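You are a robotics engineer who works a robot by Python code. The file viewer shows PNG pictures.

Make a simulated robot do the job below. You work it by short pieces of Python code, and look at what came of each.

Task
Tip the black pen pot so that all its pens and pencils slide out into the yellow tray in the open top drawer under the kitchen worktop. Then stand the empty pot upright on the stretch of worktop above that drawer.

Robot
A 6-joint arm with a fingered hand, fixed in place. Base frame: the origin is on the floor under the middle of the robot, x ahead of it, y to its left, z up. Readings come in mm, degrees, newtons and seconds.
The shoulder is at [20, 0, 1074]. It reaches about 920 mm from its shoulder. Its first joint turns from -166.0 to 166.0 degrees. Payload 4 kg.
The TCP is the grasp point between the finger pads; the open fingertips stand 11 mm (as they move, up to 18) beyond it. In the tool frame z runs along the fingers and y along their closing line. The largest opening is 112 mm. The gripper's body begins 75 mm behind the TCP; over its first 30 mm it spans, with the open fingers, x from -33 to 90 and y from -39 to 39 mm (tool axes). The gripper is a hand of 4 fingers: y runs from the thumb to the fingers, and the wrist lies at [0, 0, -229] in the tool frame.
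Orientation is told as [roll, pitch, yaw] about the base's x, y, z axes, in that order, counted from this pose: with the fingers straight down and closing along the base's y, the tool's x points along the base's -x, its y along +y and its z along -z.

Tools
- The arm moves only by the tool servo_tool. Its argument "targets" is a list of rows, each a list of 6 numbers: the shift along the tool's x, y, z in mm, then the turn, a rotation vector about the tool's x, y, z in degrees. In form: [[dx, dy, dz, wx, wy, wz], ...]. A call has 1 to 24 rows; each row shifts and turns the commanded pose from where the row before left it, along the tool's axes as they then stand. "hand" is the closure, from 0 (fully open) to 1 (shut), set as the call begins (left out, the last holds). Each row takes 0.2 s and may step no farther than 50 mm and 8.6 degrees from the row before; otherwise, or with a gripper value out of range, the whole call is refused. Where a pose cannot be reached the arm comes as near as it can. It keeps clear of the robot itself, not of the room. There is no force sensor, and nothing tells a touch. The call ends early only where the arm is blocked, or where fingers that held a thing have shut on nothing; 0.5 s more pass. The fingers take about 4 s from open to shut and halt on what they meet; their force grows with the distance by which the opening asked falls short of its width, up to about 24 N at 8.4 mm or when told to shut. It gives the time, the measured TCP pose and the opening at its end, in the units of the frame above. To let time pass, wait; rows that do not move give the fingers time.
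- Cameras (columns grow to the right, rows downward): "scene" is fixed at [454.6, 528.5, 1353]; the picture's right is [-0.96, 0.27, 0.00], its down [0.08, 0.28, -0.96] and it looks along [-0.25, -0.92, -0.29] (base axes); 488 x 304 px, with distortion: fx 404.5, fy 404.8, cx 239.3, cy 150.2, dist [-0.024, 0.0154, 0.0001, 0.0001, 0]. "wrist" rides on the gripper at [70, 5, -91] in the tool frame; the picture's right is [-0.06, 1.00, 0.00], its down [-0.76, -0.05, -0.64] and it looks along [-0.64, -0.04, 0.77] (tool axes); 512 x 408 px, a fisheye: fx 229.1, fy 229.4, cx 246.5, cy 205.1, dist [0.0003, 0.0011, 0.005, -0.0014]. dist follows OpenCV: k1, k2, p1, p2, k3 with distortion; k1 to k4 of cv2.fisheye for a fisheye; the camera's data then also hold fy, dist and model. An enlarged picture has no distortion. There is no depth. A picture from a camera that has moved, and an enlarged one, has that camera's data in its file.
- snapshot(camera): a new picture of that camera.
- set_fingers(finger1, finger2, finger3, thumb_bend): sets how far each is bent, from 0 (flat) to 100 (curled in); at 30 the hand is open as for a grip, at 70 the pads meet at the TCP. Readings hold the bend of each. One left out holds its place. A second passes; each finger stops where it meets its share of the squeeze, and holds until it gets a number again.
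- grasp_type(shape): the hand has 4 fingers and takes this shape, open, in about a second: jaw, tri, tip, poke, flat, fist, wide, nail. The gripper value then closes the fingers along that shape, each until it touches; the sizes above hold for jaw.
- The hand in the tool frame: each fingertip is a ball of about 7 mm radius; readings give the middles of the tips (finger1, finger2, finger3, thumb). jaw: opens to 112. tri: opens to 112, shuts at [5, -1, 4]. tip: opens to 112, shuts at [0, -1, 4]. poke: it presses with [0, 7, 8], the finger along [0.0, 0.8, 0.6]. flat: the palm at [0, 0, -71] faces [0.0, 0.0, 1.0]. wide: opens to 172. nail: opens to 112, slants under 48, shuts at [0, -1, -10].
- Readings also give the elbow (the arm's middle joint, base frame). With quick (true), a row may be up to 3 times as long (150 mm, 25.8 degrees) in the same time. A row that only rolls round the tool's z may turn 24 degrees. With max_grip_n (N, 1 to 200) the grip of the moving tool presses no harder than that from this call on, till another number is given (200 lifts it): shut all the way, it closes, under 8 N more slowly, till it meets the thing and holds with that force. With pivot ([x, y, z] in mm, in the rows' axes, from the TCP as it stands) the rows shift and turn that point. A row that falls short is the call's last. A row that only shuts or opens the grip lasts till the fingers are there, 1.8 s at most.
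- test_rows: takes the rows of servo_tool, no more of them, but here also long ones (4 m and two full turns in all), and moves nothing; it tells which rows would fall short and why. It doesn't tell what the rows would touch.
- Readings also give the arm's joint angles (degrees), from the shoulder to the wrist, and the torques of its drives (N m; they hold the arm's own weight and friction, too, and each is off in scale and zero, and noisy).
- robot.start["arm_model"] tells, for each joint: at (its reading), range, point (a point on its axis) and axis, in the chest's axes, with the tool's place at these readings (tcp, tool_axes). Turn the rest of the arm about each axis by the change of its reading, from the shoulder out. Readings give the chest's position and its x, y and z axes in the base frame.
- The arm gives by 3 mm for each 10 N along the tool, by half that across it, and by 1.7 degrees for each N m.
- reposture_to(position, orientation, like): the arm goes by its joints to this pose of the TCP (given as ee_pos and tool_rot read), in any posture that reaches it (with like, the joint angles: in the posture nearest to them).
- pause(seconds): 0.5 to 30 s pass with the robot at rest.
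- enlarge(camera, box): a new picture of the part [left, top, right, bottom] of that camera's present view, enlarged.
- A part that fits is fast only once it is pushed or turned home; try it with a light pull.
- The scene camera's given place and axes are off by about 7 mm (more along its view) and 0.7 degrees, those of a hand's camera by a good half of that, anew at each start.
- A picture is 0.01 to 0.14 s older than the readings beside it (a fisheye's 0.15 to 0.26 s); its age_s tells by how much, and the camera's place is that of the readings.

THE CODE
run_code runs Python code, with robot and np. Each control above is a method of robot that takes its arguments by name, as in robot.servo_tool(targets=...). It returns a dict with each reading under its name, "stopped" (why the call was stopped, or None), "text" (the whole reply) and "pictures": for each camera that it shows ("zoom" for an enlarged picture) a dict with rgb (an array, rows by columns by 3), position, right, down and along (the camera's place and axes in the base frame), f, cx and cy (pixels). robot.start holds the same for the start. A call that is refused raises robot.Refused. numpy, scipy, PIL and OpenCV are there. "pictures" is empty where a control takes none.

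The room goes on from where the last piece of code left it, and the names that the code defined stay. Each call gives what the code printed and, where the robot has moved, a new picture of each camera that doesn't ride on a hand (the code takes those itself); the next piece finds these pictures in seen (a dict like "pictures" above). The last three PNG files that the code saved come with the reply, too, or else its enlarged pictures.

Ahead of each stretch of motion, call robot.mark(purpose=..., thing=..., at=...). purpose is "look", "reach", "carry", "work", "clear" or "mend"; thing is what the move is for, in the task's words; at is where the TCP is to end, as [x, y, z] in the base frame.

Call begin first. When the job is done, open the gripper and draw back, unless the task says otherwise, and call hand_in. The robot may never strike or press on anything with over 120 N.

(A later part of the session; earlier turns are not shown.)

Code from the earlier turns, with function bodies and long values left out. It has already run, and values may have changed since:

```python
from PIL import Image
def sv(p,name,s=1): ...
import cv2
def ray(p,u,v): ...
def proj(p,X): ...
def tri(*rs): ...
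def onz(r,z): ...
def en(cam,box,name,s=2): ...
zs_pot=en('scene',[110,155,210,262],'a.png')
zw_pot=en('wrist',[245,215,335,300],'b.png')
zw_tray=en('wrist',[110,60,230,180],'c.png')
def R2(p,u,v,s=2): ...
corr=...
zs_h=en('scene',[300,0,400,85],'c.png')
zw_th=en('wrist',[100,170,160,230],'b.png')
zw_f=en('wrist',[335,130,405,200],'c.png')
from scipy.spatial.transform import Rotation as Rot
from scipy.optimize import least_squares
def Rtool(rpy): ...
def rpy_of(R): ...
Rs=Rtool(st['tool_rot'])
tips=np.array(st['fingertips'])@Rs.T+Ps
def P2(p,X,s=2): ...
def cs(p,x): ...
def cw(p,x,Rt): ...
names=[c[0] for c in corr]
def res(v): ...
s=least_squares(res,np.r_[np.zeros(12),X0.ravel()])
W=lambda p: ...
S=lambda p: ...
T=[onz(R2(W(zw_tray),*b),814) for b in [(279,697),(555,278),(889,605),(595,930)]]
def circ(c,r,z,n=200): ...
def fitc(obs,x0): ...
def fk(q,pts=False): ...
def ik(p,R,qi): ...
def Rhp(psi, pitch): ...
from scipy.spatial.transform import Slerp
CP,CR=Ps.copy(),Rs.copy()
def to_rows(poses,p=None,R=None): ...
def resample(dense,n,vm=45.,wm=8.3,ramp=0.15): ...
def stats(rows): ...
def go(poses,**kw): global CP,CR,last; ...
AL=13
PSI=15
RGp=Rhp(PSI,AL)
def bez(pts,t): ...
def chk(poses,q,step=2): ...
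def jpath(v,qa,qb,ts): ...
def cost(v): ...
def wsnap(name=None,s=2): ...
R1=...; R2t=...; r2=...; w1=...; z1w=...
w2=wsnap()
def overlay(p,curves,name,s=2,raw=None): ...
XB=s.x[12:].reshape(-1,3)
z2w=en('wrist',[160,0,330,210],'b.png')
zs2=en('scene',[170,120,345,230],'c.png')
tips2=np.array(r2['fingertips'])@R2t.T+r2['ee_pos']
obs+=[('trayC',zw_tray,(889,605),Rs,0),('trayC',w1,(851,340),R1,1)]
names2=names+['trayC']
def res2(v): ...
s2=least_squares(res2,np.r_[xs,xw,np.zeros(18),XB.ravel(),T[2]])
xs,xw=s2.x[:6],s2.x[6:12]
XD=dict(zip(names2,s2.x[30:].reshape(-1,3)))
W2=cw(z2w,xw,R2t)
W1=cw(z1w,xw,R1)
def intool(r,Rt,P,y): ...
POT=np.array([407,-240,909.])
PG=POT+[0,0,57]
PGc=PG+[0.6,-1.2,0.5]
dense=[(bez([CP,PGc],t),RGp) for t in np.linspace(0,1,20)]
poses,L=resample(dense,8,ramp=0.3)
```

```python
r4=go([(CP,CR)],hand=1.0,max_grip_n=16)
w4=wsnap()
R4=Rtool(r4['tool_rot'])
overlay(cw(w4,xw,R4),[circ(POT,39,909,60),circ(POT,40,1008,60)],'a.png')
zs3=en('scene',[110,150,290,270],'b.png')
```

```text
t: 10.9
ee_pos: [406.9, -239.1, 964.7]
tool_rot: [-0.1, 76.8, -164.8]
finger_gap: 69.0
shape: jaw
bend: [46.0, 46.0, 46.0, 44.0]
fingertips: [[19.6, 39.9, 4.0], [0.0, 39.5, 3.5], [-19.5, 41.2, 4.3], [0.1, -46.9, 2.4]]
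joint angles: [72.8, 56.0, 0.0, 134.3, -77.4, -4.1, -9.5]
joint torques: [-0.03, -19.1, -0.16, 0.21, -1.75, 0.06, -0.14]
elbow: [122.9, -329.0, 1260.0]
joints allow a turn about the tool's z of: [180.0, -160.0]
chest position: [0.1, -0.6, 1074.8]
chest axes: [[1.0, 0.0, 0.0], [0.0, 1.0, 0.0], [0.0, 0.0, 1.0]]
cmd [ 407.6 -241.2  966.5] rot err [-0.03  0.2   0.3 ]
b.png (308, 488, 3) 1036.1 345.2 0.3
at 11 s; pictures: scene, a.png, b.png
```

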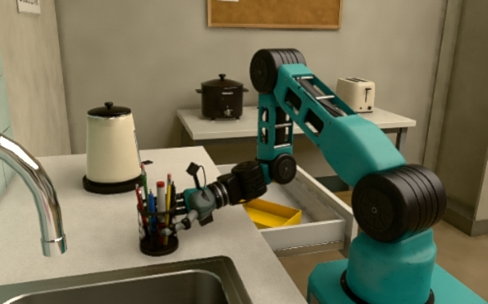

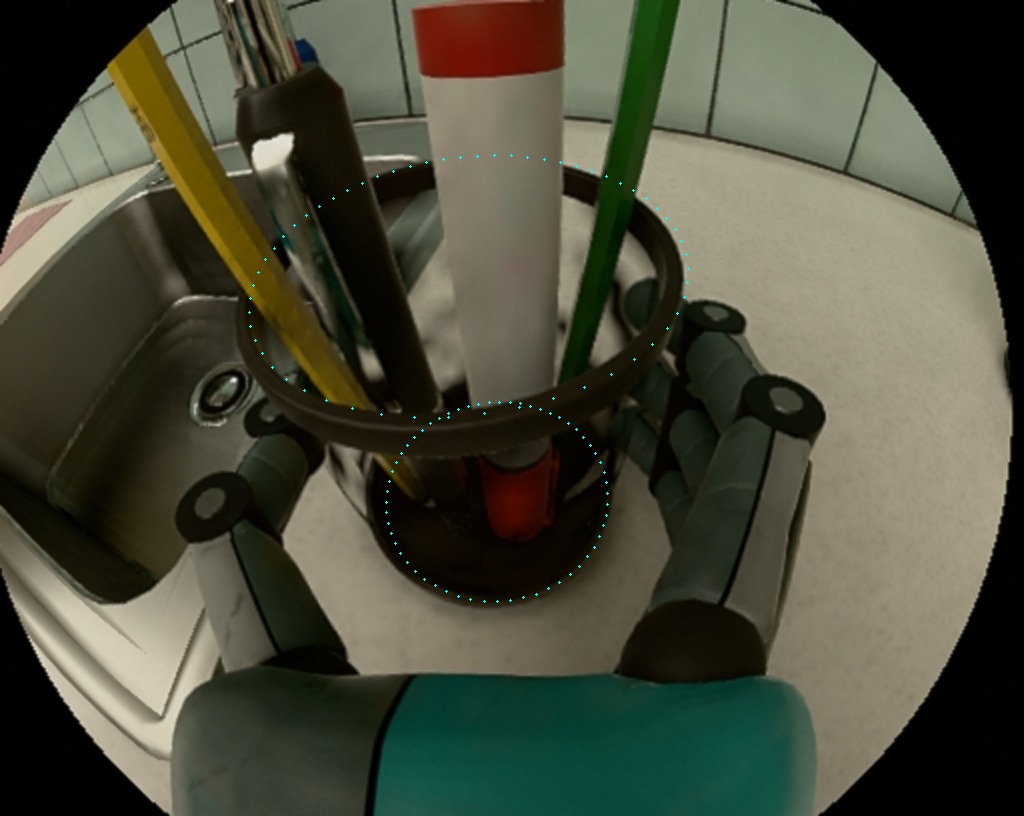

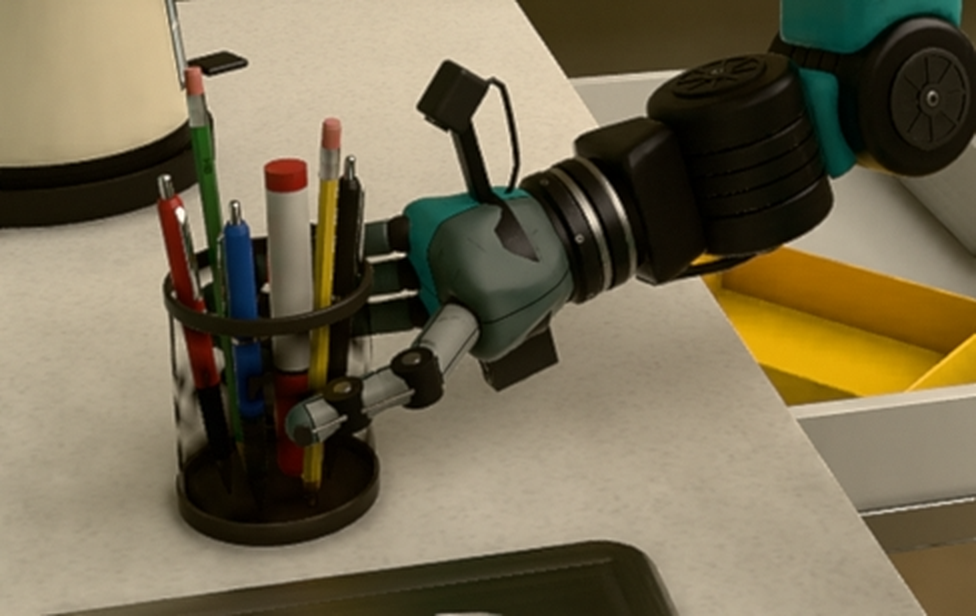

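```python
a_t=np.array([np.cos(np.radians(AL)),0,-np.sin(np.radians(AL))]); f_t=np.array([np.sin(np.radians(AL)),0,np.cos(np.radians(AL))]); y_t=np.array([0,1.,0])
base_t=-55.7*a_t+[0,-3.3,0]-1.2*f_t
lip_t=base_t+99*a_t+40*f_t
ang=np.linspace(0,2*np.pi,36,endpoint=False)
ring=lambda h,r=40: base_t+h*a_t+r*(np.outer(np.cos(ang),f_t)+np.outer(np.sin(ang),y_t))
pot_pts=np.vstack([ring(h) for h in(0,25,50,75,99)])
import itertools
def boxp(x,y,z): return np.array(list(itertools.product(x,y,z)),float)
hand_pts=np.vstack([boxp([-28,28],[-56,50],[11]),boxp([-29,29],[-72,69],[-30,-48]),boxp([-33,33],[-39,39],[-75,-116]),boxp([-56],[-15,15],[-86,-120]),boxp([72,102],[-12,22],[-80,-110]),boxp([-50,50],[-50,50],[-190,-270])])
U=lambda psi: np.array([np.cos(np.radians(psi)),np.sin(np.radians(psi)),0])
TC=np.array([76.4,-548,0]); TU=U(130.1); TV=U(40.1)
def dbox(P,lo,hi):
    d=np.maximum(np.array(lo)-P,P-np.array(hi)); return (np.linalg.norm(np.maximum(d,0),axis=1)+np.minimum(d.max(1),0)).min()
def clear(p,R):
    P=np.vstack([pot_pts,hand_pts])@R.T+p
    Q=np.stack([(P-TC)@TU,(P-TC)@TV,P[:,2]],1)
    tr=min(dbox(Q,[-104,72,767],[104,74,811]),dbox(Q,[-104,-74,767],[104,-72,811]),dbox(Q,[102,-74,767],[104,74,811]),dbox(Q,[-104,-74,767],[-102,74,811]),Q[:,2].min()-770)
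    return dict(top=round(dbox(P,[180,-950,870],[812,900,909])),tray=round(tr),drw=round(min(dbox(P,[-130,-926,720],[-99,-328,877]),dbox(P,[-112,-373,750],[200,-355,846]))),kettle=round(dbox(P,[380,-760,909],[590,-539,1140])))
def lip_pose(psi,th,L):
    R=Rhp(psi,AL+th); return (np.array(L,float)-R@lip_t,R)
PP=115; LC=np.array([72,-550,0.])
pour=lambda th,s_,z: lip_pose(PP,th,LC+s_*U(PP)+[0,0,z])
Pa,Ra=pour(78,5,852); print(Pa)
sm=lambda t: t*t*(3-2*t)
def carry(t):
    p=bez([CP,CP+[0,0,110],[150,-420,1060],Pa+[-15,30,110],Pa],t)
    k=np.clip((t-0.06)/0.94,0,1)
    return p,Rhp(PSI+(PP-PSI)*sm(min(1,k*1.05)),AL+78*(0.5*sm(k)+0.5*k))
dense=[carry(t) for t in np.linspace(0,1,120)]
cposes,L=resample(dense,24,vm=35,ramp=0.16); print(L,stats(to_rows(cposes)))
q=np.array(last['joint angles'])
for p,R in cposes:
    q,e=ik(p,R,q); print(p.round(0),round(np.degrees(np.arccos((R@a_t)[2]))),q.round(0),round(e,1),clear(p,R))
print(robot.test_rows(targets=to_rows(cposes))['text'])
for k in [(90,5,826),(100,5,810),(110,5,805),(120,5,810),(128,0,818),(135,-40,822),(138,-75,822),(145,-85,830)]:
    p,R=pour(*k); q,e=ik(p,R,q); print(k,p.round(0),q.round(0),round(e,1),clear(p,R))
```

```text
[  94.18646033 -589.77055249  880.9495507 ]
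17.787960202063168 (24, np.float64(30.9), np.float64(7.32))
[ 407. -241.  971.] 0 [ 73.  55.   0. 135. -78.  -4.  -9.] 0.0 {'top': 6, 'tray': 145, 'drw': 123, 'kettle': 217}
[ 405. -243.  982.] 0 [ 73.  53.   0. 135. -77.  -4.  -8.] 0.0 {'top': 18, 'tray': 157, 'drw': 134, 'kettle': 216}
[ 397. -249.  999.] 1 [ 75.  49.   0. 135. -76.  -1.  -4.] 0.0 {'top': 34, 'tray': 173, 'drw': 153, 'kettle': 210}
[ 379. -262. 1016.] 5 [ 77.  44.   0. 131. -73.   6.   3.] 0.0 {'top': 48, 'tray': 187, 'drw': 168, 'kettle': 197}
[ 356. -280. 1028.] 9 [ 80.  41.   0. 125. -71.  16.   9.] 0.0 {'top': 58, 'tray': 197, 'drw': 177, 'kettle': 181}
[ 333. -298. 1034.] 13 [ 82.  40.   0. 118. -71.  26.  14.] 0.0 {'top': 62, 'tray': 201, 'drw': 170, 'kettle': 167}
[ 309. -318. 1038.] 17 [ 84.  41.   0. 109. -73.  36.  18.] 0.0 {'top': 64, 'tray': 203, 'drw': 161, 'kettle': 155}
[ 287. -337. 1039.] 21 [ 85.  43.   0. 100. -77.  45.  21.] 0.0 {'top': 64, 'tray': 203, 'drw': 153, 'kettle': 146}
[ 265. -356. 1039.] 25 [ 85.  46.   0.  90. -83.  53.  26.] 0.0 {'top': 63, 'tray': 202, 'drw': 140, 'kettle': 141}
[ 245. -375. 1037.] 29 [ 85.  47.   0.  84. -84.  59.  26.] 7.7 {'top': 60, 'tray': 199, 'drw': 129, 'kettle': 139}
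[ 226. -393. 1034.] 32 [ 86.  47.   0.  80. -84.  65.  23.] 15.0 {'top': 57, 'tray': 196, 'drw': 122, 'kettle': 139}
[ 207. -412. 1029.] 36 [ 86.  48.   0.  75. -84.  70.  19.] 19.6 {'top': 52, 'tray': 182, 'drw': 121, 'kettle': 142}
[ 190. -430. 1024.] 40 [ 86.  50.   0.  71. -84.  75.  15.] 21.4 {'top': 47, 'tray': 163, 'drw': 126, 'kettle': 147}
[ 173. -448. 1017.] 44 [ 85.  51.   0.  68. -80.  80.   6.] 20.6 {'top': 42, 'tray': 148, 'drw': 134, 'kettle': 153}
[ 158. -466. 1009.] 48 [ 84.  49.   0.  68. -62.  84. -16.] 14.7 {'top': 39, 'tray': 135, 'drw': 145, 'kettle': 161}
[ 143. -485. 1000.] 52 [ 84.  50.   0.  66. -48.  87. -35.] 4.3 {'top': 37, 'tray': 124, 'drw': 151, 'kettle': 169}
[ 129. -503.  989.] 56 [ 86.  57.   0.  54. -72.  90. -19.] 0.0 {'top': 35, 'tray': 116, 'drw': 153, 'kettle': 178}
[ 117. -522.  976.] 60 [ 87.  62.   0.  45. -84.  92. -14.] 1.8 {'top': 34, 'tray': 110, 'drw': 150, 'kettle': 188}
[ 105. -541.  959.] 65 [ 88.  66.   0.  38. -84.  93. -20.] 9.6 {'top': 33, 'tray': 104, 'drw': 150, 'kettle': 197}
[  97. -561.  938.] 70 [ 89.  70.   0.  30. -84.  93. -26.] 17.0 {'top': 30, 'tray': 82, 'drw': 143, 'kettle': 206}
[  93. -576.  914.] 74 [ 90.  75.   0.  22. -84.  92. -30.] 22.0 {'top': 30, 'tray': 58, 'drw': 132, 'kettle': 211}
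[  93. -585.  896.] 76 [ 90.  79.   0.  17. -84.  91. -31.] 24.4 {'top': 21, 'tray': 40, 'drw': 125, 'kettle': 212}
[  94. -589.  885.] 78 [ 90.  81.   0.  13. -84.  90. -31.] 25.4 {'top': 13, 'tray': 28, 'drw': 121, 'kettle': 212}
[  94. -590.  881.] 78 [ 90.  82.   0.  12. -84.  90. -31.] 25.6 {'top': 12, 'tray': 25, 'drw': 120, 'kettle': 211}
would fall short: row 10, 11, 12 (row 10: joint 4 at its end (1 is at the shoulder); short by 19.0 mm and 5.0 degrees; another posture of the arm reaches the last pose)
fingertips at the last pose, as now bent (base frame): [[122.0, -555.0, 875.0], [130.0, -573.0, 875.0], [139.0, -589.0, 876.0], [52.0, -609.0, 876.0]]
(90, 5, 826) [  91. -583.  865.] [ 92.  88.   0.   2. -84.  86. -33.] 58.7 {'top': 17, 'tray': 19, 'drw': 111, 'kettle': 217}
(100, 5, 810) [  88. -577.  856.] [ 94.  88.   0.   2. -84.  80. -37.] 87.3 {'top': 23, 'tray': 21, 'drw': 92, 'kettle': 224}
(110, 5, 805) [  84. -569.  856.] [ 97.  89.   0.   2. -84.  73. -42.] 116.4 {'top': 30, 'tray': 26, 'drw': 72, 'kettle': 230}
(120, 5, 810) [  81. -560.  865.] [101.  89.   0.   2. -84.  65. -50.] 143.9 {'top': 37, 'tray': 32, 'drw': 52, 'kettle': 237}
(128, 0, 818) [  79. -558.  875.] [104.  90.   0.   2. -84.  55. -58.] 161.4 {'top': 41, 'tray': 35, 'drw': 44, 'kettle': 241}
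(135, -40, 822) [  93. -588.  880.] [107.  93.   0.   2. -84.  43. -67.] 157.3 {'top': 31, 'tray': 34, 'drw': 72, 'kettle': 228}
(138, -75, 822) [ 107. -617.  880.] [106.  94.   0.   2. -79.  36. -74.] 148.8 {'top': 18, 'tray': 29, 'drw': 95, 'kettle': 216}
(145, -85, 830) [ 108. -619.  888.] [109.  99.   0.   2. -80.  22. -86.] 154.0 {'top': 18, 'tray': 28, 'drw': 81, 'kettle': 217}
at 11 s; pictures: scene
```

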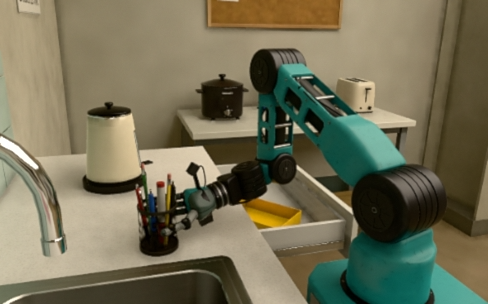

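```python
Pa,Ra=pour(76,20,860); Pa=Pa+[-4,0,0]; print(Pa)
CP0=CP.copy()
def carry(t):
    p=bez([CP0,CP0+[0,0,110],[190,-360,1050],Pa+[-10,40,100],Pa],t)
    k=np.clip((t-0.05)/0.95,0,1)
    return p,Rhp(PSI+(PP-PSI)*bez([0,0,0.1,0.75,1],k),AL+76*bez([0,0.12,0.85,0.95,1],k))
dense=[carry(t) for t in np.linspace(0,1,120)]
cposes,L=resample(dense,24,vm=32,ramp=0.16); print(L,stats(to_rows(cposes)))
q=np.array(last['joint angles'])
for p,R in cposes:
    q,e=ik(p,R,q); print(p.round(0),round(np.degrees(np.arccos((R@a_t)[2]))),q.round(0),round(e,1),clear(p,R))
print(robot.test_rows(targets=to_rows(cposes))['text'])
for k in [(90,8,826),(100,5,810),(110,5,805),(120,5,810),(128,0,818),(135,-40,822),(138,-75,822),(145,-85,830)]:
    p,R=pour(*k); q,e=ik(p,R,q); print(k,p.round(0),q.round(0),round(e,1),clear(p,R))
```

```text
[  84.26118739 -577.06376366  887.1722561 ]
18.216963289214846 (24, np.float64(28.9), np.float64(7.5))
[ 407. -241.  970.] 0 [ 73.  55.   0. 135. -78.  -4.  -9.] 0.0 {'top': 6, 'tray': 145, 'drw': 123, 'kettle': 217}
[ 406. -242.  981.] 0 [ 73.  53.   0. 135. -77.  -4.  -8.] 0.0 {'top': 17, 'tray': 156, 'drw': 133, 'kettle': 217}
[ 399. -246.  998.] 2 [ 74.  49.   0. 135. -75.  -2.  -4.] 0.0 {'top': 32, 'tray': 171, 'drw': 154, 'kettle': 213}
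[ 382. -256. 1016.] 7 [ 76.  42.   0. 134. -71.   3.   3.] 0.0 {'top': 47, 'tray': 186, 'drw': 175, 'kettle': 204}
[ 360. -271. 1027.] 13 [ 78.  36.   0. 130. -66.  11.  10.] 0.0 {'top': 55, 'tray': 194, 'drw': 185, 'kettle': 193}
[ 337. -287. 1033.] 19 [ 80.  33.   0. 126. -62.  19.  14.] 0.0 {'top': 59, 'tray': 198, 'drw': 176, 'kettle': 183}
[ 314. -304. 1035.] 25 [ 81.  31.   0. 121. -60.  27.  16.] 0.0 {'top': 60, 'tray': 199, 'drw': 169, 'kettle': 173}
[ 291. -322. 1036.] 31 [ 82.  30.   0. 115. -57.  35.  16.] 0.0 {'top': 59, 'tray': 198, 'drw': 158, 'kettle': 165}
[ 268. -340. 1034.] 36 [ 83.  30.   0. 110. -55.  42.  15.] 0.0 {'top': 57, 'tray': 196, 'drw': 137, 'kettle': 159}
[ 247. -359. 1031.] 41 [ 83.  31.   0. 106. -52.  49.  11.] 0.0 {'top': 54, 'tray': 193, 'drw': 123, 'kettle': 155}
[ 225. -378. 1026.] 46 [ 83.  32.   0. 101. -48.  55.   6.] 0.0 {'top': 51, 'tray': 190, 'drw': 115, 'kettle': 154}
[ 205. -398. 1020.] 50 [ 83.  33.   0.  98. -43.  59.  -2.] 0.0 {'top': 46, 'tray': 177, 'drw': 114, 'kettle': 155}
[ 185. -417. 1013.] 55 [ 82.  34.   0.  95. -36.  62. -13.] 0.0 {'top': 41, 'tray': 155, 'drw': 118, 'kettle': 159}
[ 166. -438. 1005.] 59 [ 82.  35.   0.  93. -28.  64. -25.] 0.0 {'top': 41, 'tray': 137, 'drw': 127, 'kettle': 166}
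[ 149. -458.  996.] 62 [ 81.  36.   0.  91. -20.  64. -39.] 0.0 {'top': 43, 'tray': 125, 'drw': 132, 'kettle': 174}
[ 133. -477.  985.] 65 [ 81.  38.   0.  89. -12.  63. -51.] 0.0 {'top': 46, 'tray': 116, 'drw': 132, 'kettle': 184}
[ 120. -496.  974.] 68 [ 81.  40.   0.  87.  -7.  62. -63.] 0.0 {'top': 47, 'tray': 111, 'drw': 128, 'kettle': 195}
[ 108. -514.  961.] 70 [ 82.  42.   0.  86.  -3.  60. -74.] 0.0 {'top': 45, 'tray': 108, 'drw': 128, 'kettle': 206}
[  98. -532.  947.] 72 [ 82.  44.   0.  84.  -1.  57. -84.] 0.0 {'top': 40, 'tray': 102, 'drw': 131, 'kettle': 212}
[  90. -548.  931.] 73 [ 83.  46.   0.  82.   0.  55. -92.] 0.0 {'top': 38, 'tray': 82, 'drw': 136, 'kettle': 217}
[  85. -562.  914.] 75 [  83.   49.    0.   80.    1.   53. -100.] 0.0 {'top': 39, 'tray': 64, 'drw': 126, 'kettle': 220}
[  84. -571.  900.] 75 [  83.   51.    0.   79.    1.   52. -105.] 0.0 {'top': 29, 'tray': 50, 'drw': 119, 'kettle': 221}
[  84. -576.  891.] 76 [  83.   52.    0.   78.    1.   51. -108.] 0.0 {'top': 24, 'tray': 42, 'drw': 115, 'kettle': 221}
[  84. -577.  887.] 76 [  83.   52.    0.   78.    0.   51. -109.] 0.0 {'top': 22, 'tray': 39, 'drw': 114, 'kettle': 221}
every row is in reach
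fingertips at the last pose, as now bent (base frame): [[112.0, -543.0, 882.0], [120.0, -560.0, 882.0], [129.0, -577.0, 881.0], [42.0, -597.0, 883.0]]
(90, 8, 826) [  90. -581.  865.] [  86.   49.    0.   92.   -5.   26. -108.] 0.0 {'top': 18, 'tray': 21, 'drw': 109, 'kettle': 219}
(100, 5, 810) [  88. -577.  856.] [  88.   48.    0.  102.   -9.    9. -110.] 0.0 {'top': 23, 'tray': 21, 'drw': 92, 'kettle': 224}
(110, 5, 805) [  84. -569.  856.] [  91.   47.    0.  111.  -14.   -8. -114.] 0.0 {'top': 30, 'tray': 26, 'drw': 72, 'kettle': 230}
(120, 5, 810) [  81. -560.  865.] [  95.   47.    0.  119.  -22.  -24. -122.] 0.0 {'top': 37, 'tray': 32, 'drw': 52, 'kettle': 237}
(128, 0, 818) [  79. -558.  875.] [  98.   49.    0.  123.  -31.  -34. -131.] 0.0 {'top': 41, 'tray': 35, 'drw': 44, 'kettle': 241}
(135, -40, 822) [  93. -588.  880.] [  98.   53.    0.  119.  -36.  -39. -134.] 0.0 {'top': 31, 'tray': 34, 'drw': 72, 'kettle': 228}
(138, -75, 822) [ 107. -617.  880.] [  96.   55.    0.  114.  -36.  -40. -131.] 0.0 {'top': 18, 'tray': 29, 'drw': 95, 'kettle': 216}
(145, -85, 830) [ 108. -619.  888.] [  98.   59.    0.  114.  -47.  -47. -142.] 0.0 {'top': 18, 'tray': 28, 'drw': 81, 'kettle': 217}
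at 11 s; pictures: scene
```

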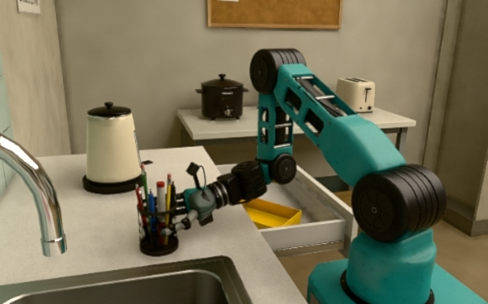

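```python
robot.mark(purpose='carry',thing='black pen pot',at=[float(x) for x in Pa])
cposes,L=resample(dense[:55],14,vm=32,ramp=0.25); print(stats(to_rows(cposes)))
r5=go(cposes)
def potview(name,extra=[]):
    w=wsnap(); Rt=Rtool(last['tool_rot']); P=np.array(last['ee_pos'])
    overlay(cw(w,xw,Rt),[ring(0)@Rt.T+P,ring(99)@Rt.T+P]+extra,name); return w
w5=potview('a.png')
zs3=en('scene',[130,100,330,250],'b.png')
```

```text
(14, np.float64(22.2), np.float64(5.18))
t: 14.0
ee_pos: [245.7, -358.5, 1029.2]
tool_rot: [0.0, 35.6, -145.1]
finger_gap: 68.7
shape: jaw
bend: [46.0, 46.0, 46.0, 44.0]
fingertips: [[19.6, 39.9, 4.0], [-0.1, 40.5, 5.4], [-19.5, 41.2, 4.3], [0.1, -46.9, 2.4]]
joint angles: [82.8, 31.1, 0.0, 105.6, -51.9, 49.1, 11.0]
joint torques: [0.25, -17.56, -0.42, -5.32, -1.17, -0.11, -0.13]
elbow: [47.9, -230.2, 1387.4]
joints allow a turn about the tool's z of: [160.0, -180.0]
chest position: [0.1, -0.6, 1074.8]
chest axes: [[1.0, 0.0, 0.0], [0.0, 1.0, 0.0], [0.0, 0.0, 1.0]]
cmd [ 245.6 -359.6 1030.7] rot err [-0.04  0.06 -0.19]
b.png (308, 488, 3) 829.4 263.1 103.0
at 14 s; pictures: scene, a.png, b.png
```

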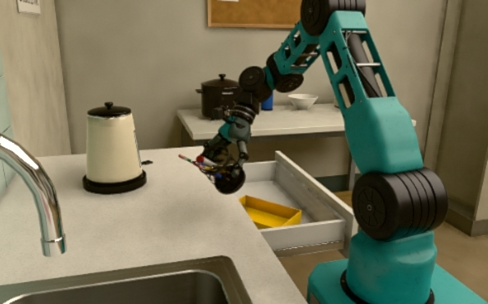

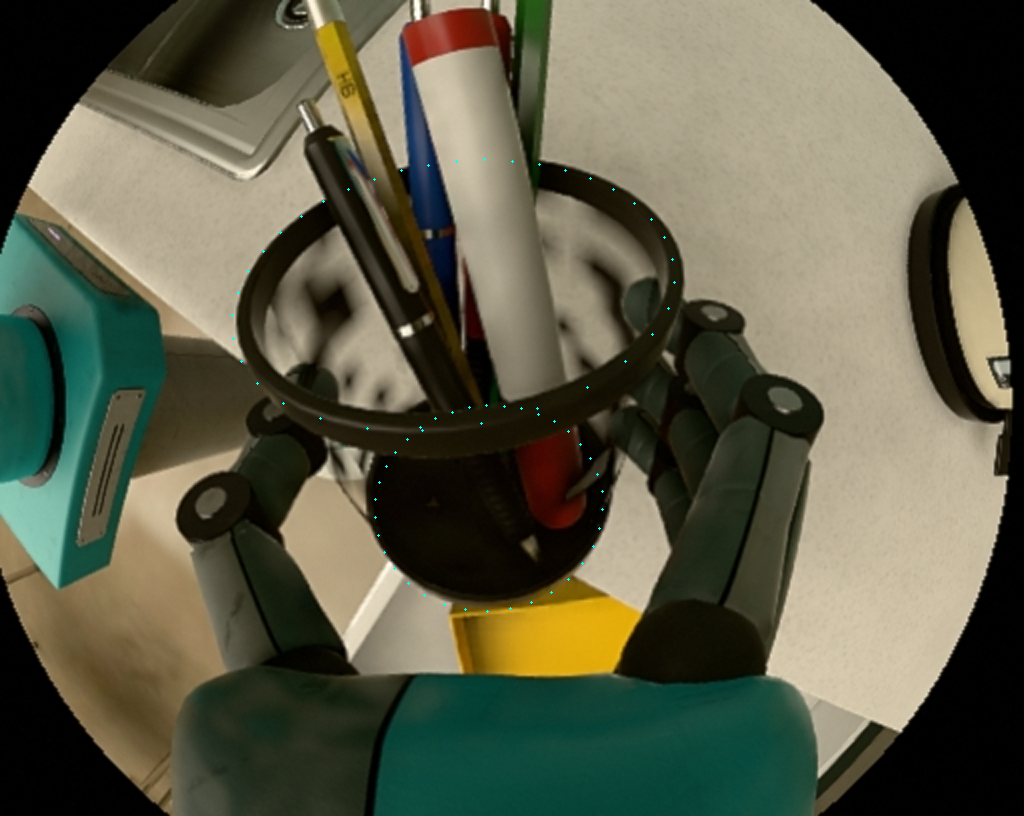

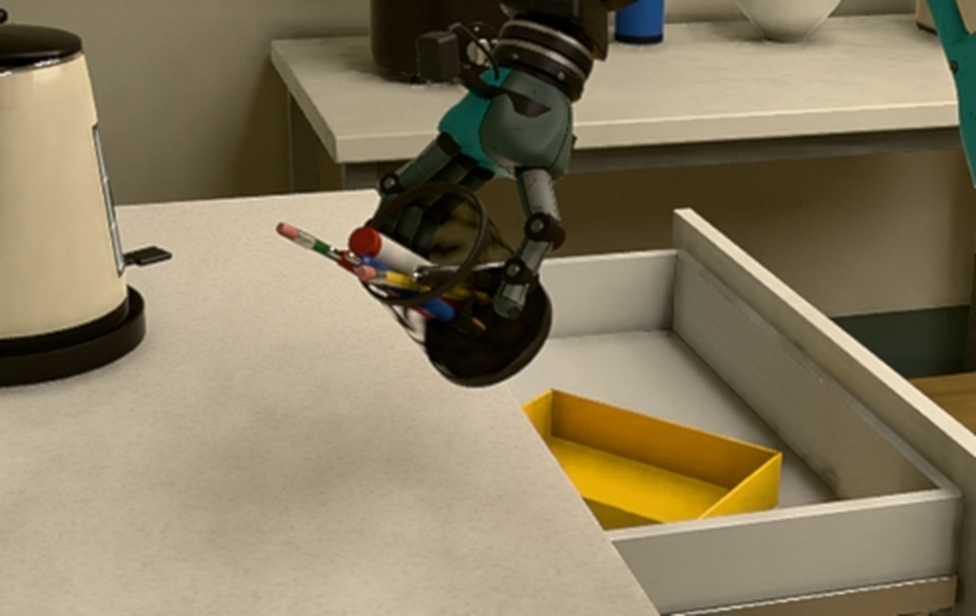

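```python
cposes,L=resample(dense[54:],20,vm=32,ramp=0.25); print(stats(to_rows(cposes)))
r6=go(cposes)
TR=np.array([[86.2,-674.3,811],[-47.3,-515.8,811],[66.5,-421.6,811],[200,-580,811]])
tray_line=np.vstack([np.linspace(TR[i],TR[(i+1)%4],20) for i in range(4)])
w6=potview('a.png',[tray_line])
zs3=en('scene',[190,140,330,240],'b.png')
```

```text
(20, np.float64(23.2), np.float64(6.02))
t: 18.5
ee_pos: [84.0, -577.7, 885.1]
tool_rot: [0.1, 1.0, -64.9]
finger_gap: 68.7
shape: jaw
bend: [46.0, 46.0, 46.0, 44.0]
fingertips: [[19.6, 39.9, 4.0], [-0.1, 40.5, 5.4], [-19.1, 42.0, 5.5], [0.1, -46.9, 2.4]]
joint angles: [83.5, 52.6, 0.0, 77.7, 0.3, 50.7, -108.9]
joint torques: [-0.47, -24.99, -0.24, -5.96, -0.01, -0.06, -0.06]
elbow: [56.6, -328.6, 1283.0]
joints allow a turn about the tool's z of: [280.0, -60.0]
chest position: [0.1, -0.6, 1074.8]
chest axes: [[1.0, 0.0, 0.0], [0.0, 1.0, 0.0], [0.0, 0.0, 1.0]]
cmd [  84.3 -577.1  887.2] rot err [ 0.04 -0.09  0.1 ]
b.png (308, 488, 3) 1245.2 180.0 31.3
at 18 s; pictures: scene, a.png, b.png
```

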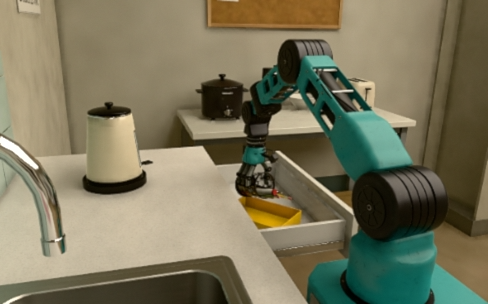

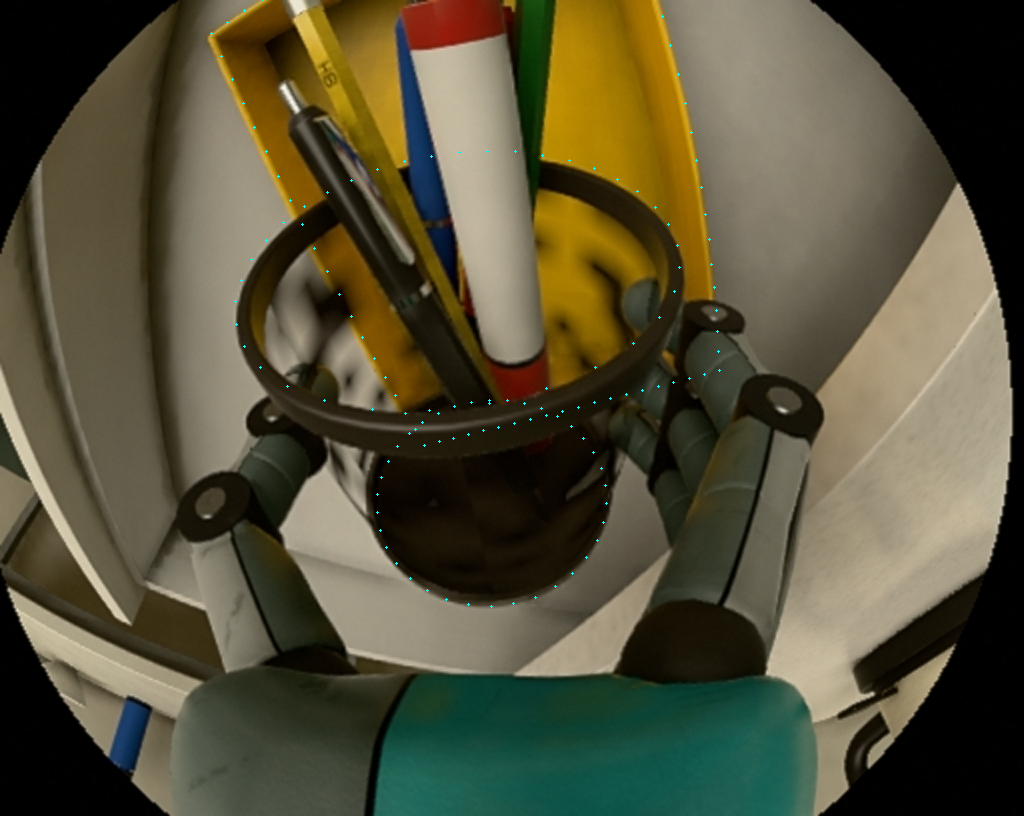

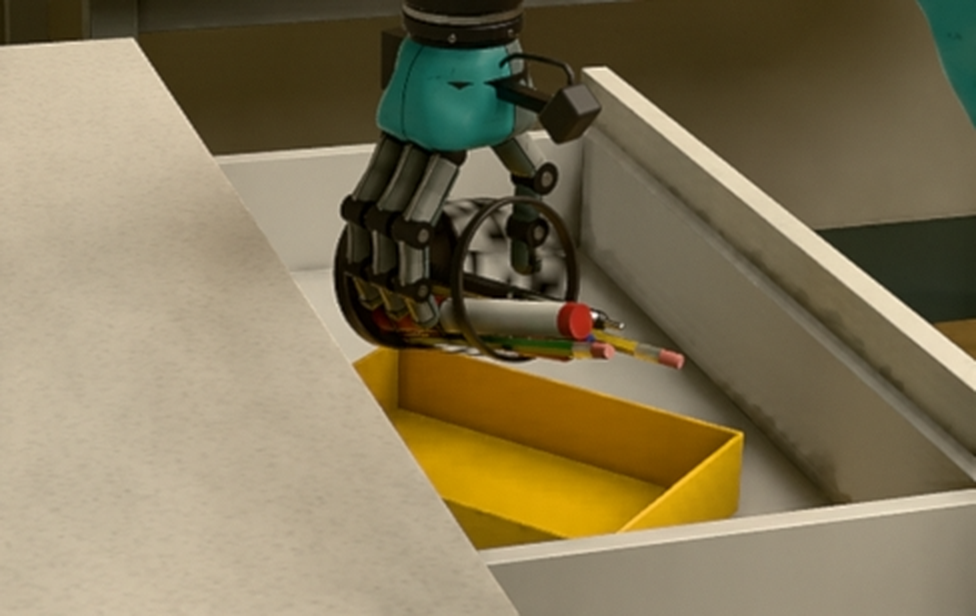

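```python
from scipy.interpolate import PchipInterpolator
def keypath(keys,n=80):
    K=np.array(keys,float); d=np.r_[0,np.cumsum(np.linalg.norm(np.diff(K,axis=0)*[2.5,1,1],axis=1))]
    f=PchipInterpolator(d,K); out=[pour(*f(x)) for x in np.linspace(0,d[-1],n)]
    off=CP-out[0][0]
    return [(p+off*(1-t),R) for (p,R),t in zip(out,np.linspace(0,1,n))]
dense=keypath([(76,20,860),(90,6,826),(100,2,809),(110,2,804)])
pp,L=resample(dense,14,vm=20,ramp=0.2); print(stats(to_rows(pp)))
print([min(clear(*x).values()) for x in pp])
robot.mark(purpose='work',thing='black pen pot: tip the pens and pencils into the yellow tray',at=[float(x) for x in pp[-1][0]])
r7=go(pp)
w7=potview('a.png',[tray_line])
zs3=en('scene',[210,160,320,235],'b.png')
```

```text
(14, np.float64(5.3), np.float64(3.03))
[22, 21, 20, 19, 19, 20, 18, 17, 18, 21, 24, 24, 24, 24]
t: 21.6
ee_pos: [86.6, -572.0, 854.9]
tool_rot: [0.2, -33.2, -65.0]
finger_gap: 68.7
shape: jaw
bend: [46.0, 46.0, 46.0, 44.0]
fingertips: [[19.6, 39.9, 4.0], [-0.1, 40.5, 5.4], [-19.1, 42.0, 5.5], [0.1, -46.9, 2.4]]
joint angles: [90.8, 47.5, 0.0, 110.6, -14.0, -8.3, -114.0]
joint torques: [0.15, -21.41, -0.17, -4.09, -0.59, -0.66, -0.12]
elbow: [15.9, -310.4, 1308.4]
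joints allow a turn about the tool's z of: [280.0, -50.0]
chest position: [0.1, -0.6, 1074.8]
chest axes: [[1.0, 0.0, 0.0], [0.0, 1.0, 0.0], [0.0, 0.0, 1.0]]
cmd [  85.7 -571.6  855.3] rot err [-0.11 -0.24  0.11]
b.png (308, 488, 3) 1659.8 138.2 -40.2
at 22 s; pictures: scene, a.png, b.png
```

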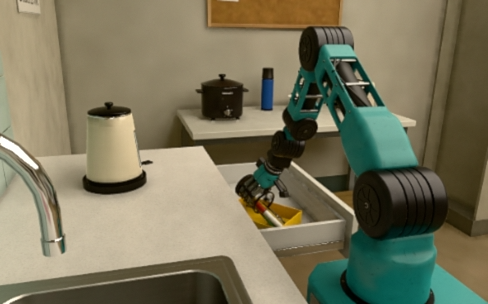

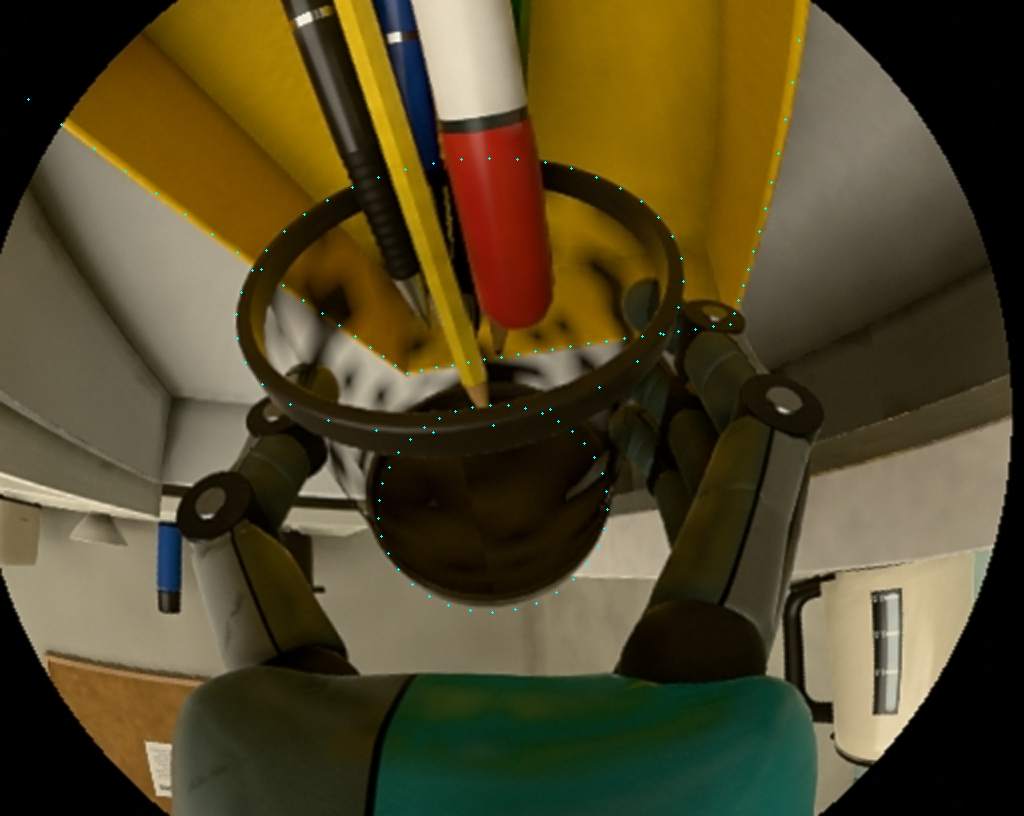

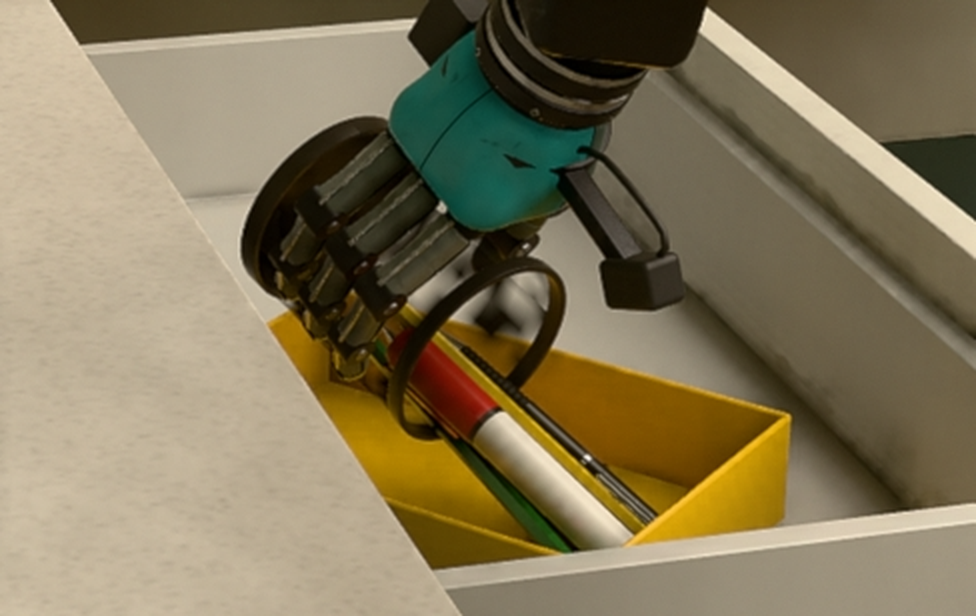

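```python
dense=keypath([(110,2,804),(120,-20,803),(127,-55,804),(131,-82,811)])
pp,L=resample(dense,16,vm=20,ramp=0.2); print(stats(to_rows(pp)))
print([clear(*x) for x in pp[-5:]],[min(clear(*x).values()) for x in pp])
assert min(min(clear(*x).values()) for x in pp)>=9
robot.mark(purpose='work',thing='black pen pot: tip the pens and pencils into the yellow tray',at=[float(x) for x in pp[-1][0]])
r8=go(pp)
w8=potview('a.png',[tray_line])
zs3=en('scene',[200,155,320,235],'b.png')
```

```text
(16, np.float64(6.0), np.float64(2.48))
[{'top': 13, 'tray': 22, 'drw': 100, 'kettle': 213}, {'top': 11, 'tray': 19, 'drw': 105, 'kettle': 211}, {'top': 9, 'tray': 17, 'drw': 108, 'kettle': 209}, {'top': 8, 'tray': 17, 'drw': 109, 'kettle': 208}, {'top': 8, 'tray': 17, 'drw': 109, 'kettle': 208}] [24, 24, 24, 23, 23, 22, 22, 21, 19, 17, 15, 13, 11, 9, 8, 8]
Traceback (most recent call last):
  File "code22", line 4, in <module>
    assert min(min(clear(*x).values()) for x in pp)>=9
           ^^^^^^^^^^^^^^^^^^^^^^^^^^^^^^^^^^^^^^^^^^^
AssertionError
at 22 s; pictures: none, as the robot has not moved
```

```python
dense=keypath([(110,2,804),(120,-20,803),(128,-55,805),(133,-80,813)])
dense=[(p+np.array([-7,0,0])*t*t,R) for (p,R),t in zip(dense,np.linspace(0,1,len(dense)))]
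pp,L=resample(dense,16,vm=20,ramp=0.2); print(stats(to_rows(pp)))
print([clear(*x) for x in pp[-3:]],[min(clear(*x).values()) for x in pp])
assert min(min(clear(*x).values()) for x in pp)>=12
robot.mark(purpose='work',thing='black pen pot: tip the pens and pencils into the yellow tray',at=[float(x) for x in pp[-1][0]])
r8=go(pp)
w8=potview('a.png',[tray_line])
zs3=en('scene',[200,155,320,235],'b.png')
```

```text
(16, np.float64(5.6), np.float64(2.31))
[{'top': 18, 'tray': 19, 'drw': 99, 'kettle': 218}, {'top': 17, 'tray': 19, 'drw': 99, 'kettle': 217}, {'top': 17, 'tray': 19, 'drw': 99, 'kettle': 217}] [24, 24, 24, 23, 23, 22, 22, 21, 22, 21, 20, 19, 18, 18, 17, 17]
t: 25.0
ee_pos: [104.8, -626.9, 869.3]
tool_rot: [0.2, -55.8, -65.1]
finger_gap: 68.6
shape: jaw
bend: [46.0, 46.0, 46.0, 44.0]
fingertips: [[19.6, 39.9, 4.0], [-0.7, 40.0, 3.9], [-19.3, 41.0, 3.6], [0.1, -46.9, 2.4]]
joint angles: [94.2, 54.6, 0.0, 109.7, -28.8, -32.9, -124.0]
joint torques: [0.01, -23.01, -0.09, -3.44, -0.92, -0.73, -0.08]
elbow: [-6.7, -338.5, 1267.9]
joints allow a turn about the tool's z of: [290.0, -40.0]
chest position: [0.1, -0.6, 1074.8]
chest axes: [[1.0, 0.0, 0.0], [0.0, 1.0, 0.0], [0.0, 0.0, 1.0]]
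cmd [ 104.  -625.8  870.9] rot err [ 0.23 -0.02  0.07]
b.png (308, 488, 3) 1556.8 164.0 -18.6
at 25 s; pictures: scene, a.png, b.png
```

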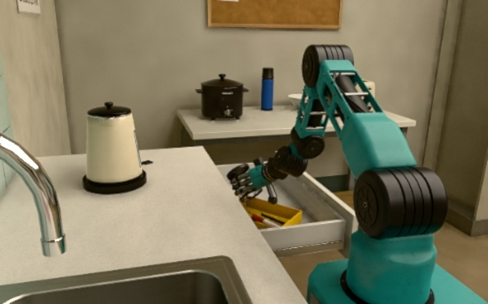

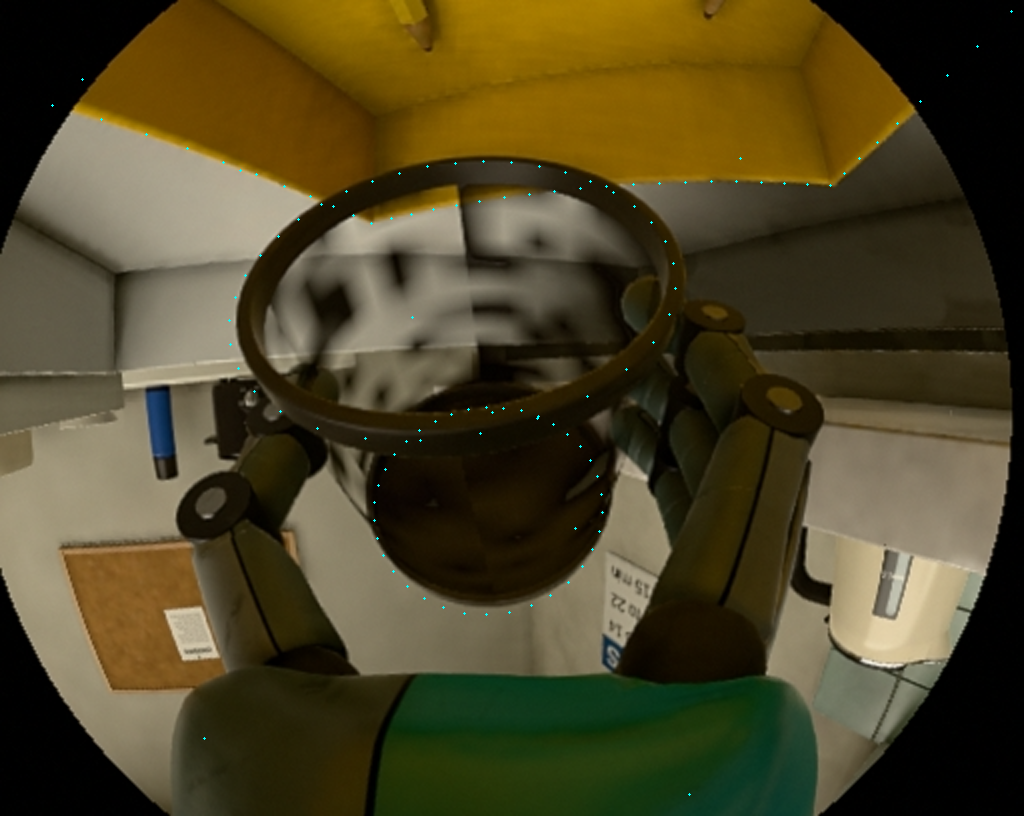

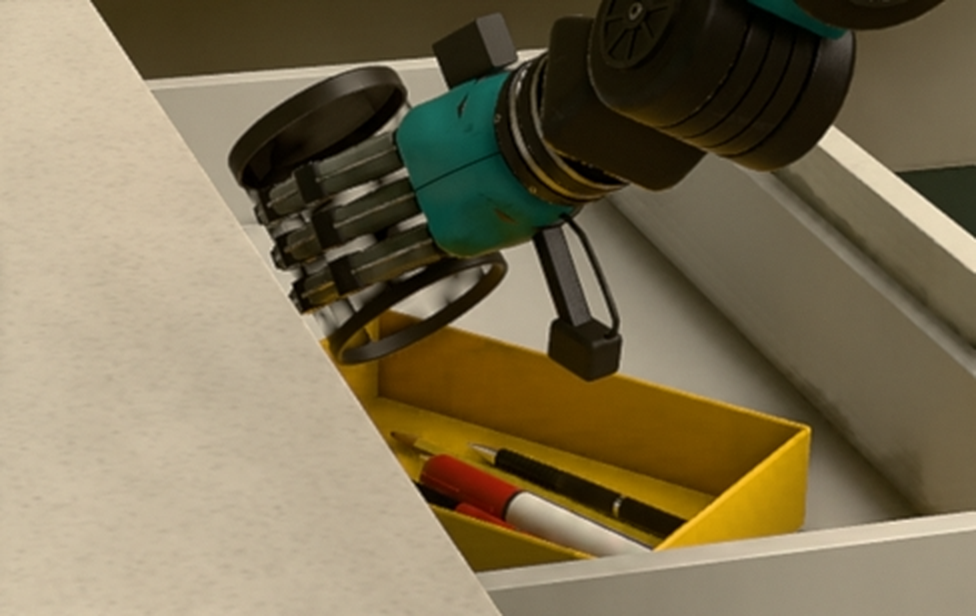

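```python
PLC=np.array([280,-565,909.]); RP=Rhp(-25,AL); PPl=PLC-RP@base_t; print(PPl)
Pab=PPl+[0,0,22]
sl=Slerp([0,1],Rot.from_matrix([CR,RP])); print(np.degrees(Rot.from_matrix(RP@CR.T).as_rotvec()))
CP0=CP.copy()
dense=[(bez([CP0,CP0+[-15,10,140],[150,-590,1060],Pab+[0,0,70],Pab],t),sl(float(np.clip(bez([0,0,0.5,1,1],t),0,1))).as_matrix()) for t in np.linspace(0,1,120)]
pp,L=resample(dense,24,vm=28,ramp=0.12); print(L,stats(to_rows(pp)))
q=np.array(last['joint angles'])
for p,R in pp:
    q,e=ik(p,R,q)
    cam=dict(w8); cam['position']=p+R@[70,5,-91]; cam['right']=R@[-0.06,1,0]; cam['down']=R@[-0.76,-0.05,-0.64]; cam['along']=R@[-0.64,-0.04,0.77]
    print(p.round(0),round(np.degrees(np.arccos(min(1,(R@a_t)[2])))),q.round(0),round(e,1),clear(p,R),(2*proj(cam,[76,-548,770])[0]).round())
print(robot.test_rows(targets=to_rows(pp))['text'])
```

```text
[ 279.69292908 -568.49795761  964.7       ]
[ 107.5618702 -107.5618702  -62.152851 ]
21.573690106209032 (24, np.float64(28.6), np.float64(8.48))
[ 104. -625.  876.] 133 [  94.   54.    0.  110.  -29.  -33. -124.] 0.0 {'top': 19, 'tray': 22, 'drw': 101, 'kettle': 218} [ 486. -221.]
[ 102. -624.  891.] 133 [  94.   52.    0.  111.  -28.  -31. -123.] 0.0 {'top': 22, 'tray': 34, 'drw': 110, 'kettle': 219} [ 478. -233.]
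[ 102. -622.  915.] 132 [  94.   48.    0.  111.  -28.  -27. -118.] 0.0 {'top': 31, 'tray': 56, 'drw': 115, 'kettle': 220} [ 435. -240.]
[ 105. -618.  943.] 129 [  94.   44.    0.  111.  -27.  -21. -110.] 0.0 {'top': 31, 'tray': 84, 'drw': 130, 'kettle': 219} [ 345. -218.]
[ 111. -614.  965.] 124 [  94.   41.    0.  110.  -27.  -14. -100.] 0.0 {'top': 43, 'tray': 105, 'drw': 147, 'kettle': 217} [ 251. -164.]
[ 117. -611.  981.] 119 [ 94.  39.   0. 108. -28.  -8. -90.] 0.0 {'top': 45, 'tray': 121, 'drw': 162, 'kettle': 210} [179. -95.]
[ 125. -607.  994.] 113 [ 94.  38.   0. 106. -29.  -3. -81.] 0.0 {'top': 49, 'tray': 134, 'drw': 175, 'kettle': 201} [128. -18.]
[ 133. -604. 1004.] 107 [ 95.  37.   0. 104. -32.   2. -72.] 0.0 {'top': 54, 'tray': 147, 'drw': 189, 'kettle': 192} [94. 62.]
[ 141. -602. 1012.] 100 [ 95.  37.   0. 102. -34.   6. -63.] 0.0 {'top': 60, 'tray': 155, 'drw': 198, 'kettle': 184} [ 75. 142.]
[ 149. -599. 1018.] 93 [ 95.  38.   0. 100. -37.   9. -55.] 0.0 {'top': 68, 'tray': 161, 'drw': 205, 'kettle': 177} [ 70. 220.]
[ 158. -596. 1024.] 86 [ 96.  38.   0.  98. -40.  11. -46.] 0.0 {'top': 73, 'tray': 164, 'drw': 213, 'kettle': 170} [ 75. 295.]
[ 168. -593. 1029.] 79 [ 96.  39.   0.  97. -44.  12. -37.] 0.0 {'top': 74, 'tray': 166, 'drw': 215, 'kettle': 161} [ 90. 366.]
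[ 177. -591. 1032.] 71 [ 96.  40.   0.  96. -47.  12. -28.] 0.0 {'top': 68, 'tray': 164, 'drw': 214, 'kettle': 150} [113. 434.]
[ 187. -588. 1035.] 64 [ 96.  41.   0.  95. -50.  12. -20.] 0.0 {'top': 64, 'tray': 162, 'drw': 215, 'kettle': 140} [144. 498.]
[ 197. -586. 1037.] 56 [ 96.  42.   0.  95. -53.  11. -12.] 0.0 {'top': 62, 'tray': 160, 'drw': 217, 'kettle': 129} [181. 558.]
[ 208. -583. 1037.] 48 [ 96.  43.   0.  95. -56.   9.  -5.] 0.0 {'top': 60, 'tray': 158, 'drw': 216, 'kettle': 119} [225. 614.]
[ 218. -581. 1037.] 41 [ 96.  45.   0.  95. -58.   7.   2.] 0.0 {'top': 58, 'tray': 157, 'drw': 210, 'kettle': 109} [274. 666.]
[ 229. -578. 1036.] 33 [ 96.  46.   0.  96. -60.   4.   8.] 0.0 {'top': 57, 'tray': 158, 'drw': 204, 'kettle': 99} [329. 713.]
[ 241. -576. 1033.] 25 [ 95.  47.   0.  97. -62.  -0.  14.] 0.0 {'top': 56, 'tray': 161, 'drw': 200, 'kettle': 89} [390. 756.]
[ 252. -574. 1028.] 17 [ 94.  49.   0.  99. -64.  -4.  20.] 0.0 {'top': 53, 'tray': 163, 'drw': 195, 'kettle': 80} [456. 794.]
[ 265. -571. 1020.] 9 [ 93.  51.   0. 101. -66.  -9.  24.] 0.0 {'top': 49, 'tray': 159, 'drw': 191, 'kettle': 71} [528. 827.]
[ 275. -569. 1006.] 3 [ 92.  54.   0. 102. -68. -14.  28.] 0.0 {'top': 39, 'tray': 145, 'drw': 170, 'kettle': 63} [598. 855.]
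[ 279. -569.  992.] 0 [ 92.  56.   0. 102. -68. -16.  28.] 0.0 {'top': 27, 'tray': 132, 'drw': 155, 'kettle': 60} [627. 868.]
[ 280. -568.  987.] 0 [ 92.  56.   0. 102. -69. -16.  27.] 0.0 {'top': 22, 'tray': 127, 'drw': 151, 'kettle': 60} [630. 871.]
every row is in reach
fingertips at the last pose, as now bent (base frame): [[271.0, -608.0, 1003.0], [267.0, -607.0, 984.0], [262.0, -606.0, 966.0], [303.0, -527.0, 985.0]]
at 25 s; pictures: scene
```

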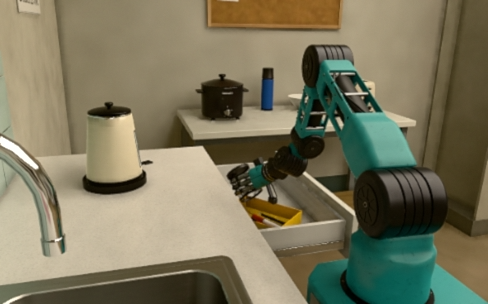

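```python
robot.mark(purpose='carry',thing='empty pen pot to the worktop above the drawer',at=[float(x) for x in PPl])
pp,L=resample(dense,29,vm=28,ramp=0.12); print(stats(to_rows(pp)))
r9=go(pp[:13])
assert r9['stopped'] is None
w9=potview('a.png',[tray_line])
z9=en('wrist',[0,70,120,230],'b.png')
r10=go(pp[13:])
w10=potview('c.png')
```

```text
(29, np.float64(23.6), np.float64(7.0))
t: 28.1
ee_pos: [156.0, -595.5, 1022.1]
tool_rot: [47.2, -6.5, -121.1]
finger_gap: 68.5
shape: jaw
bend: [46.0, 46.0, 46.0, 44.0]
fingertips: [[19.6, 39.9, 4.0], [-0.7, 40.0, 3.9], [-19.8, 40.3, 3.6], [0.1, -46.9, 2.4]]
joint angles: [95.5, 38.2, 0.0, 98.3, -39.7, 10.6, -47.8]
joint torques: [0.19, -20.44, -0.19, -5.81, -1.08, -0.61, -0.12]
elbow: [-5.7, -267.2, 1355.1]
joints allow a turn about the tool's z of: [220.0, -120.0]
chest position: [0.1, -0.6, 1074.8]
chest axes: [[1.0, 0.0, 0.0], [0.0, 1.0, 0.0], [0.0, 0.0, 1.0]]
cmd [ 156.2 -596.6 1022.8] rot err [ 0.1  -0.01  0.29]
b.png (512, 512, 3) 219.8 471.1 471.1
t: 31.6
ee_pos: [278.7, -566.9, 985.3]
tool_rot: [-1.5, 77.0, 153.9]
finger_gap: 68.5
shape: jaw
bend: [46.0, 46.0, 46.0, 44.0]
fingertips: [[19.6, 39.9, 4.0], [-0.7, 40.0, 3.9], [-18.5, 40.7, 4.3], [0.1, -46.9, 2.4]]
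joint angles: [91.8, 56.5, 0.0, 101.7, -68.8, -15.5, 27.6]
joint torques: [-0.33, -23.25, -0.06, -4.04, -1.8, -0.44, -0.06]
elbow: [9.0, -345.9, 1256.1]
joints allow a turn about the tool's z of: [140.0, -200.0]
chest position: [0.1, -0.6, 1074.8]
chest axes: [[1.0, 0.0, 0.0], [0.0, 1.0, 0.0], [0.0, 0.0, 1.0]]
cmd [ 279.7 -568.5  986.7] rot err [ 0.3  -0.15  0.36]
at 32 s; pictures: scene, a.png, b.png, c.png
```

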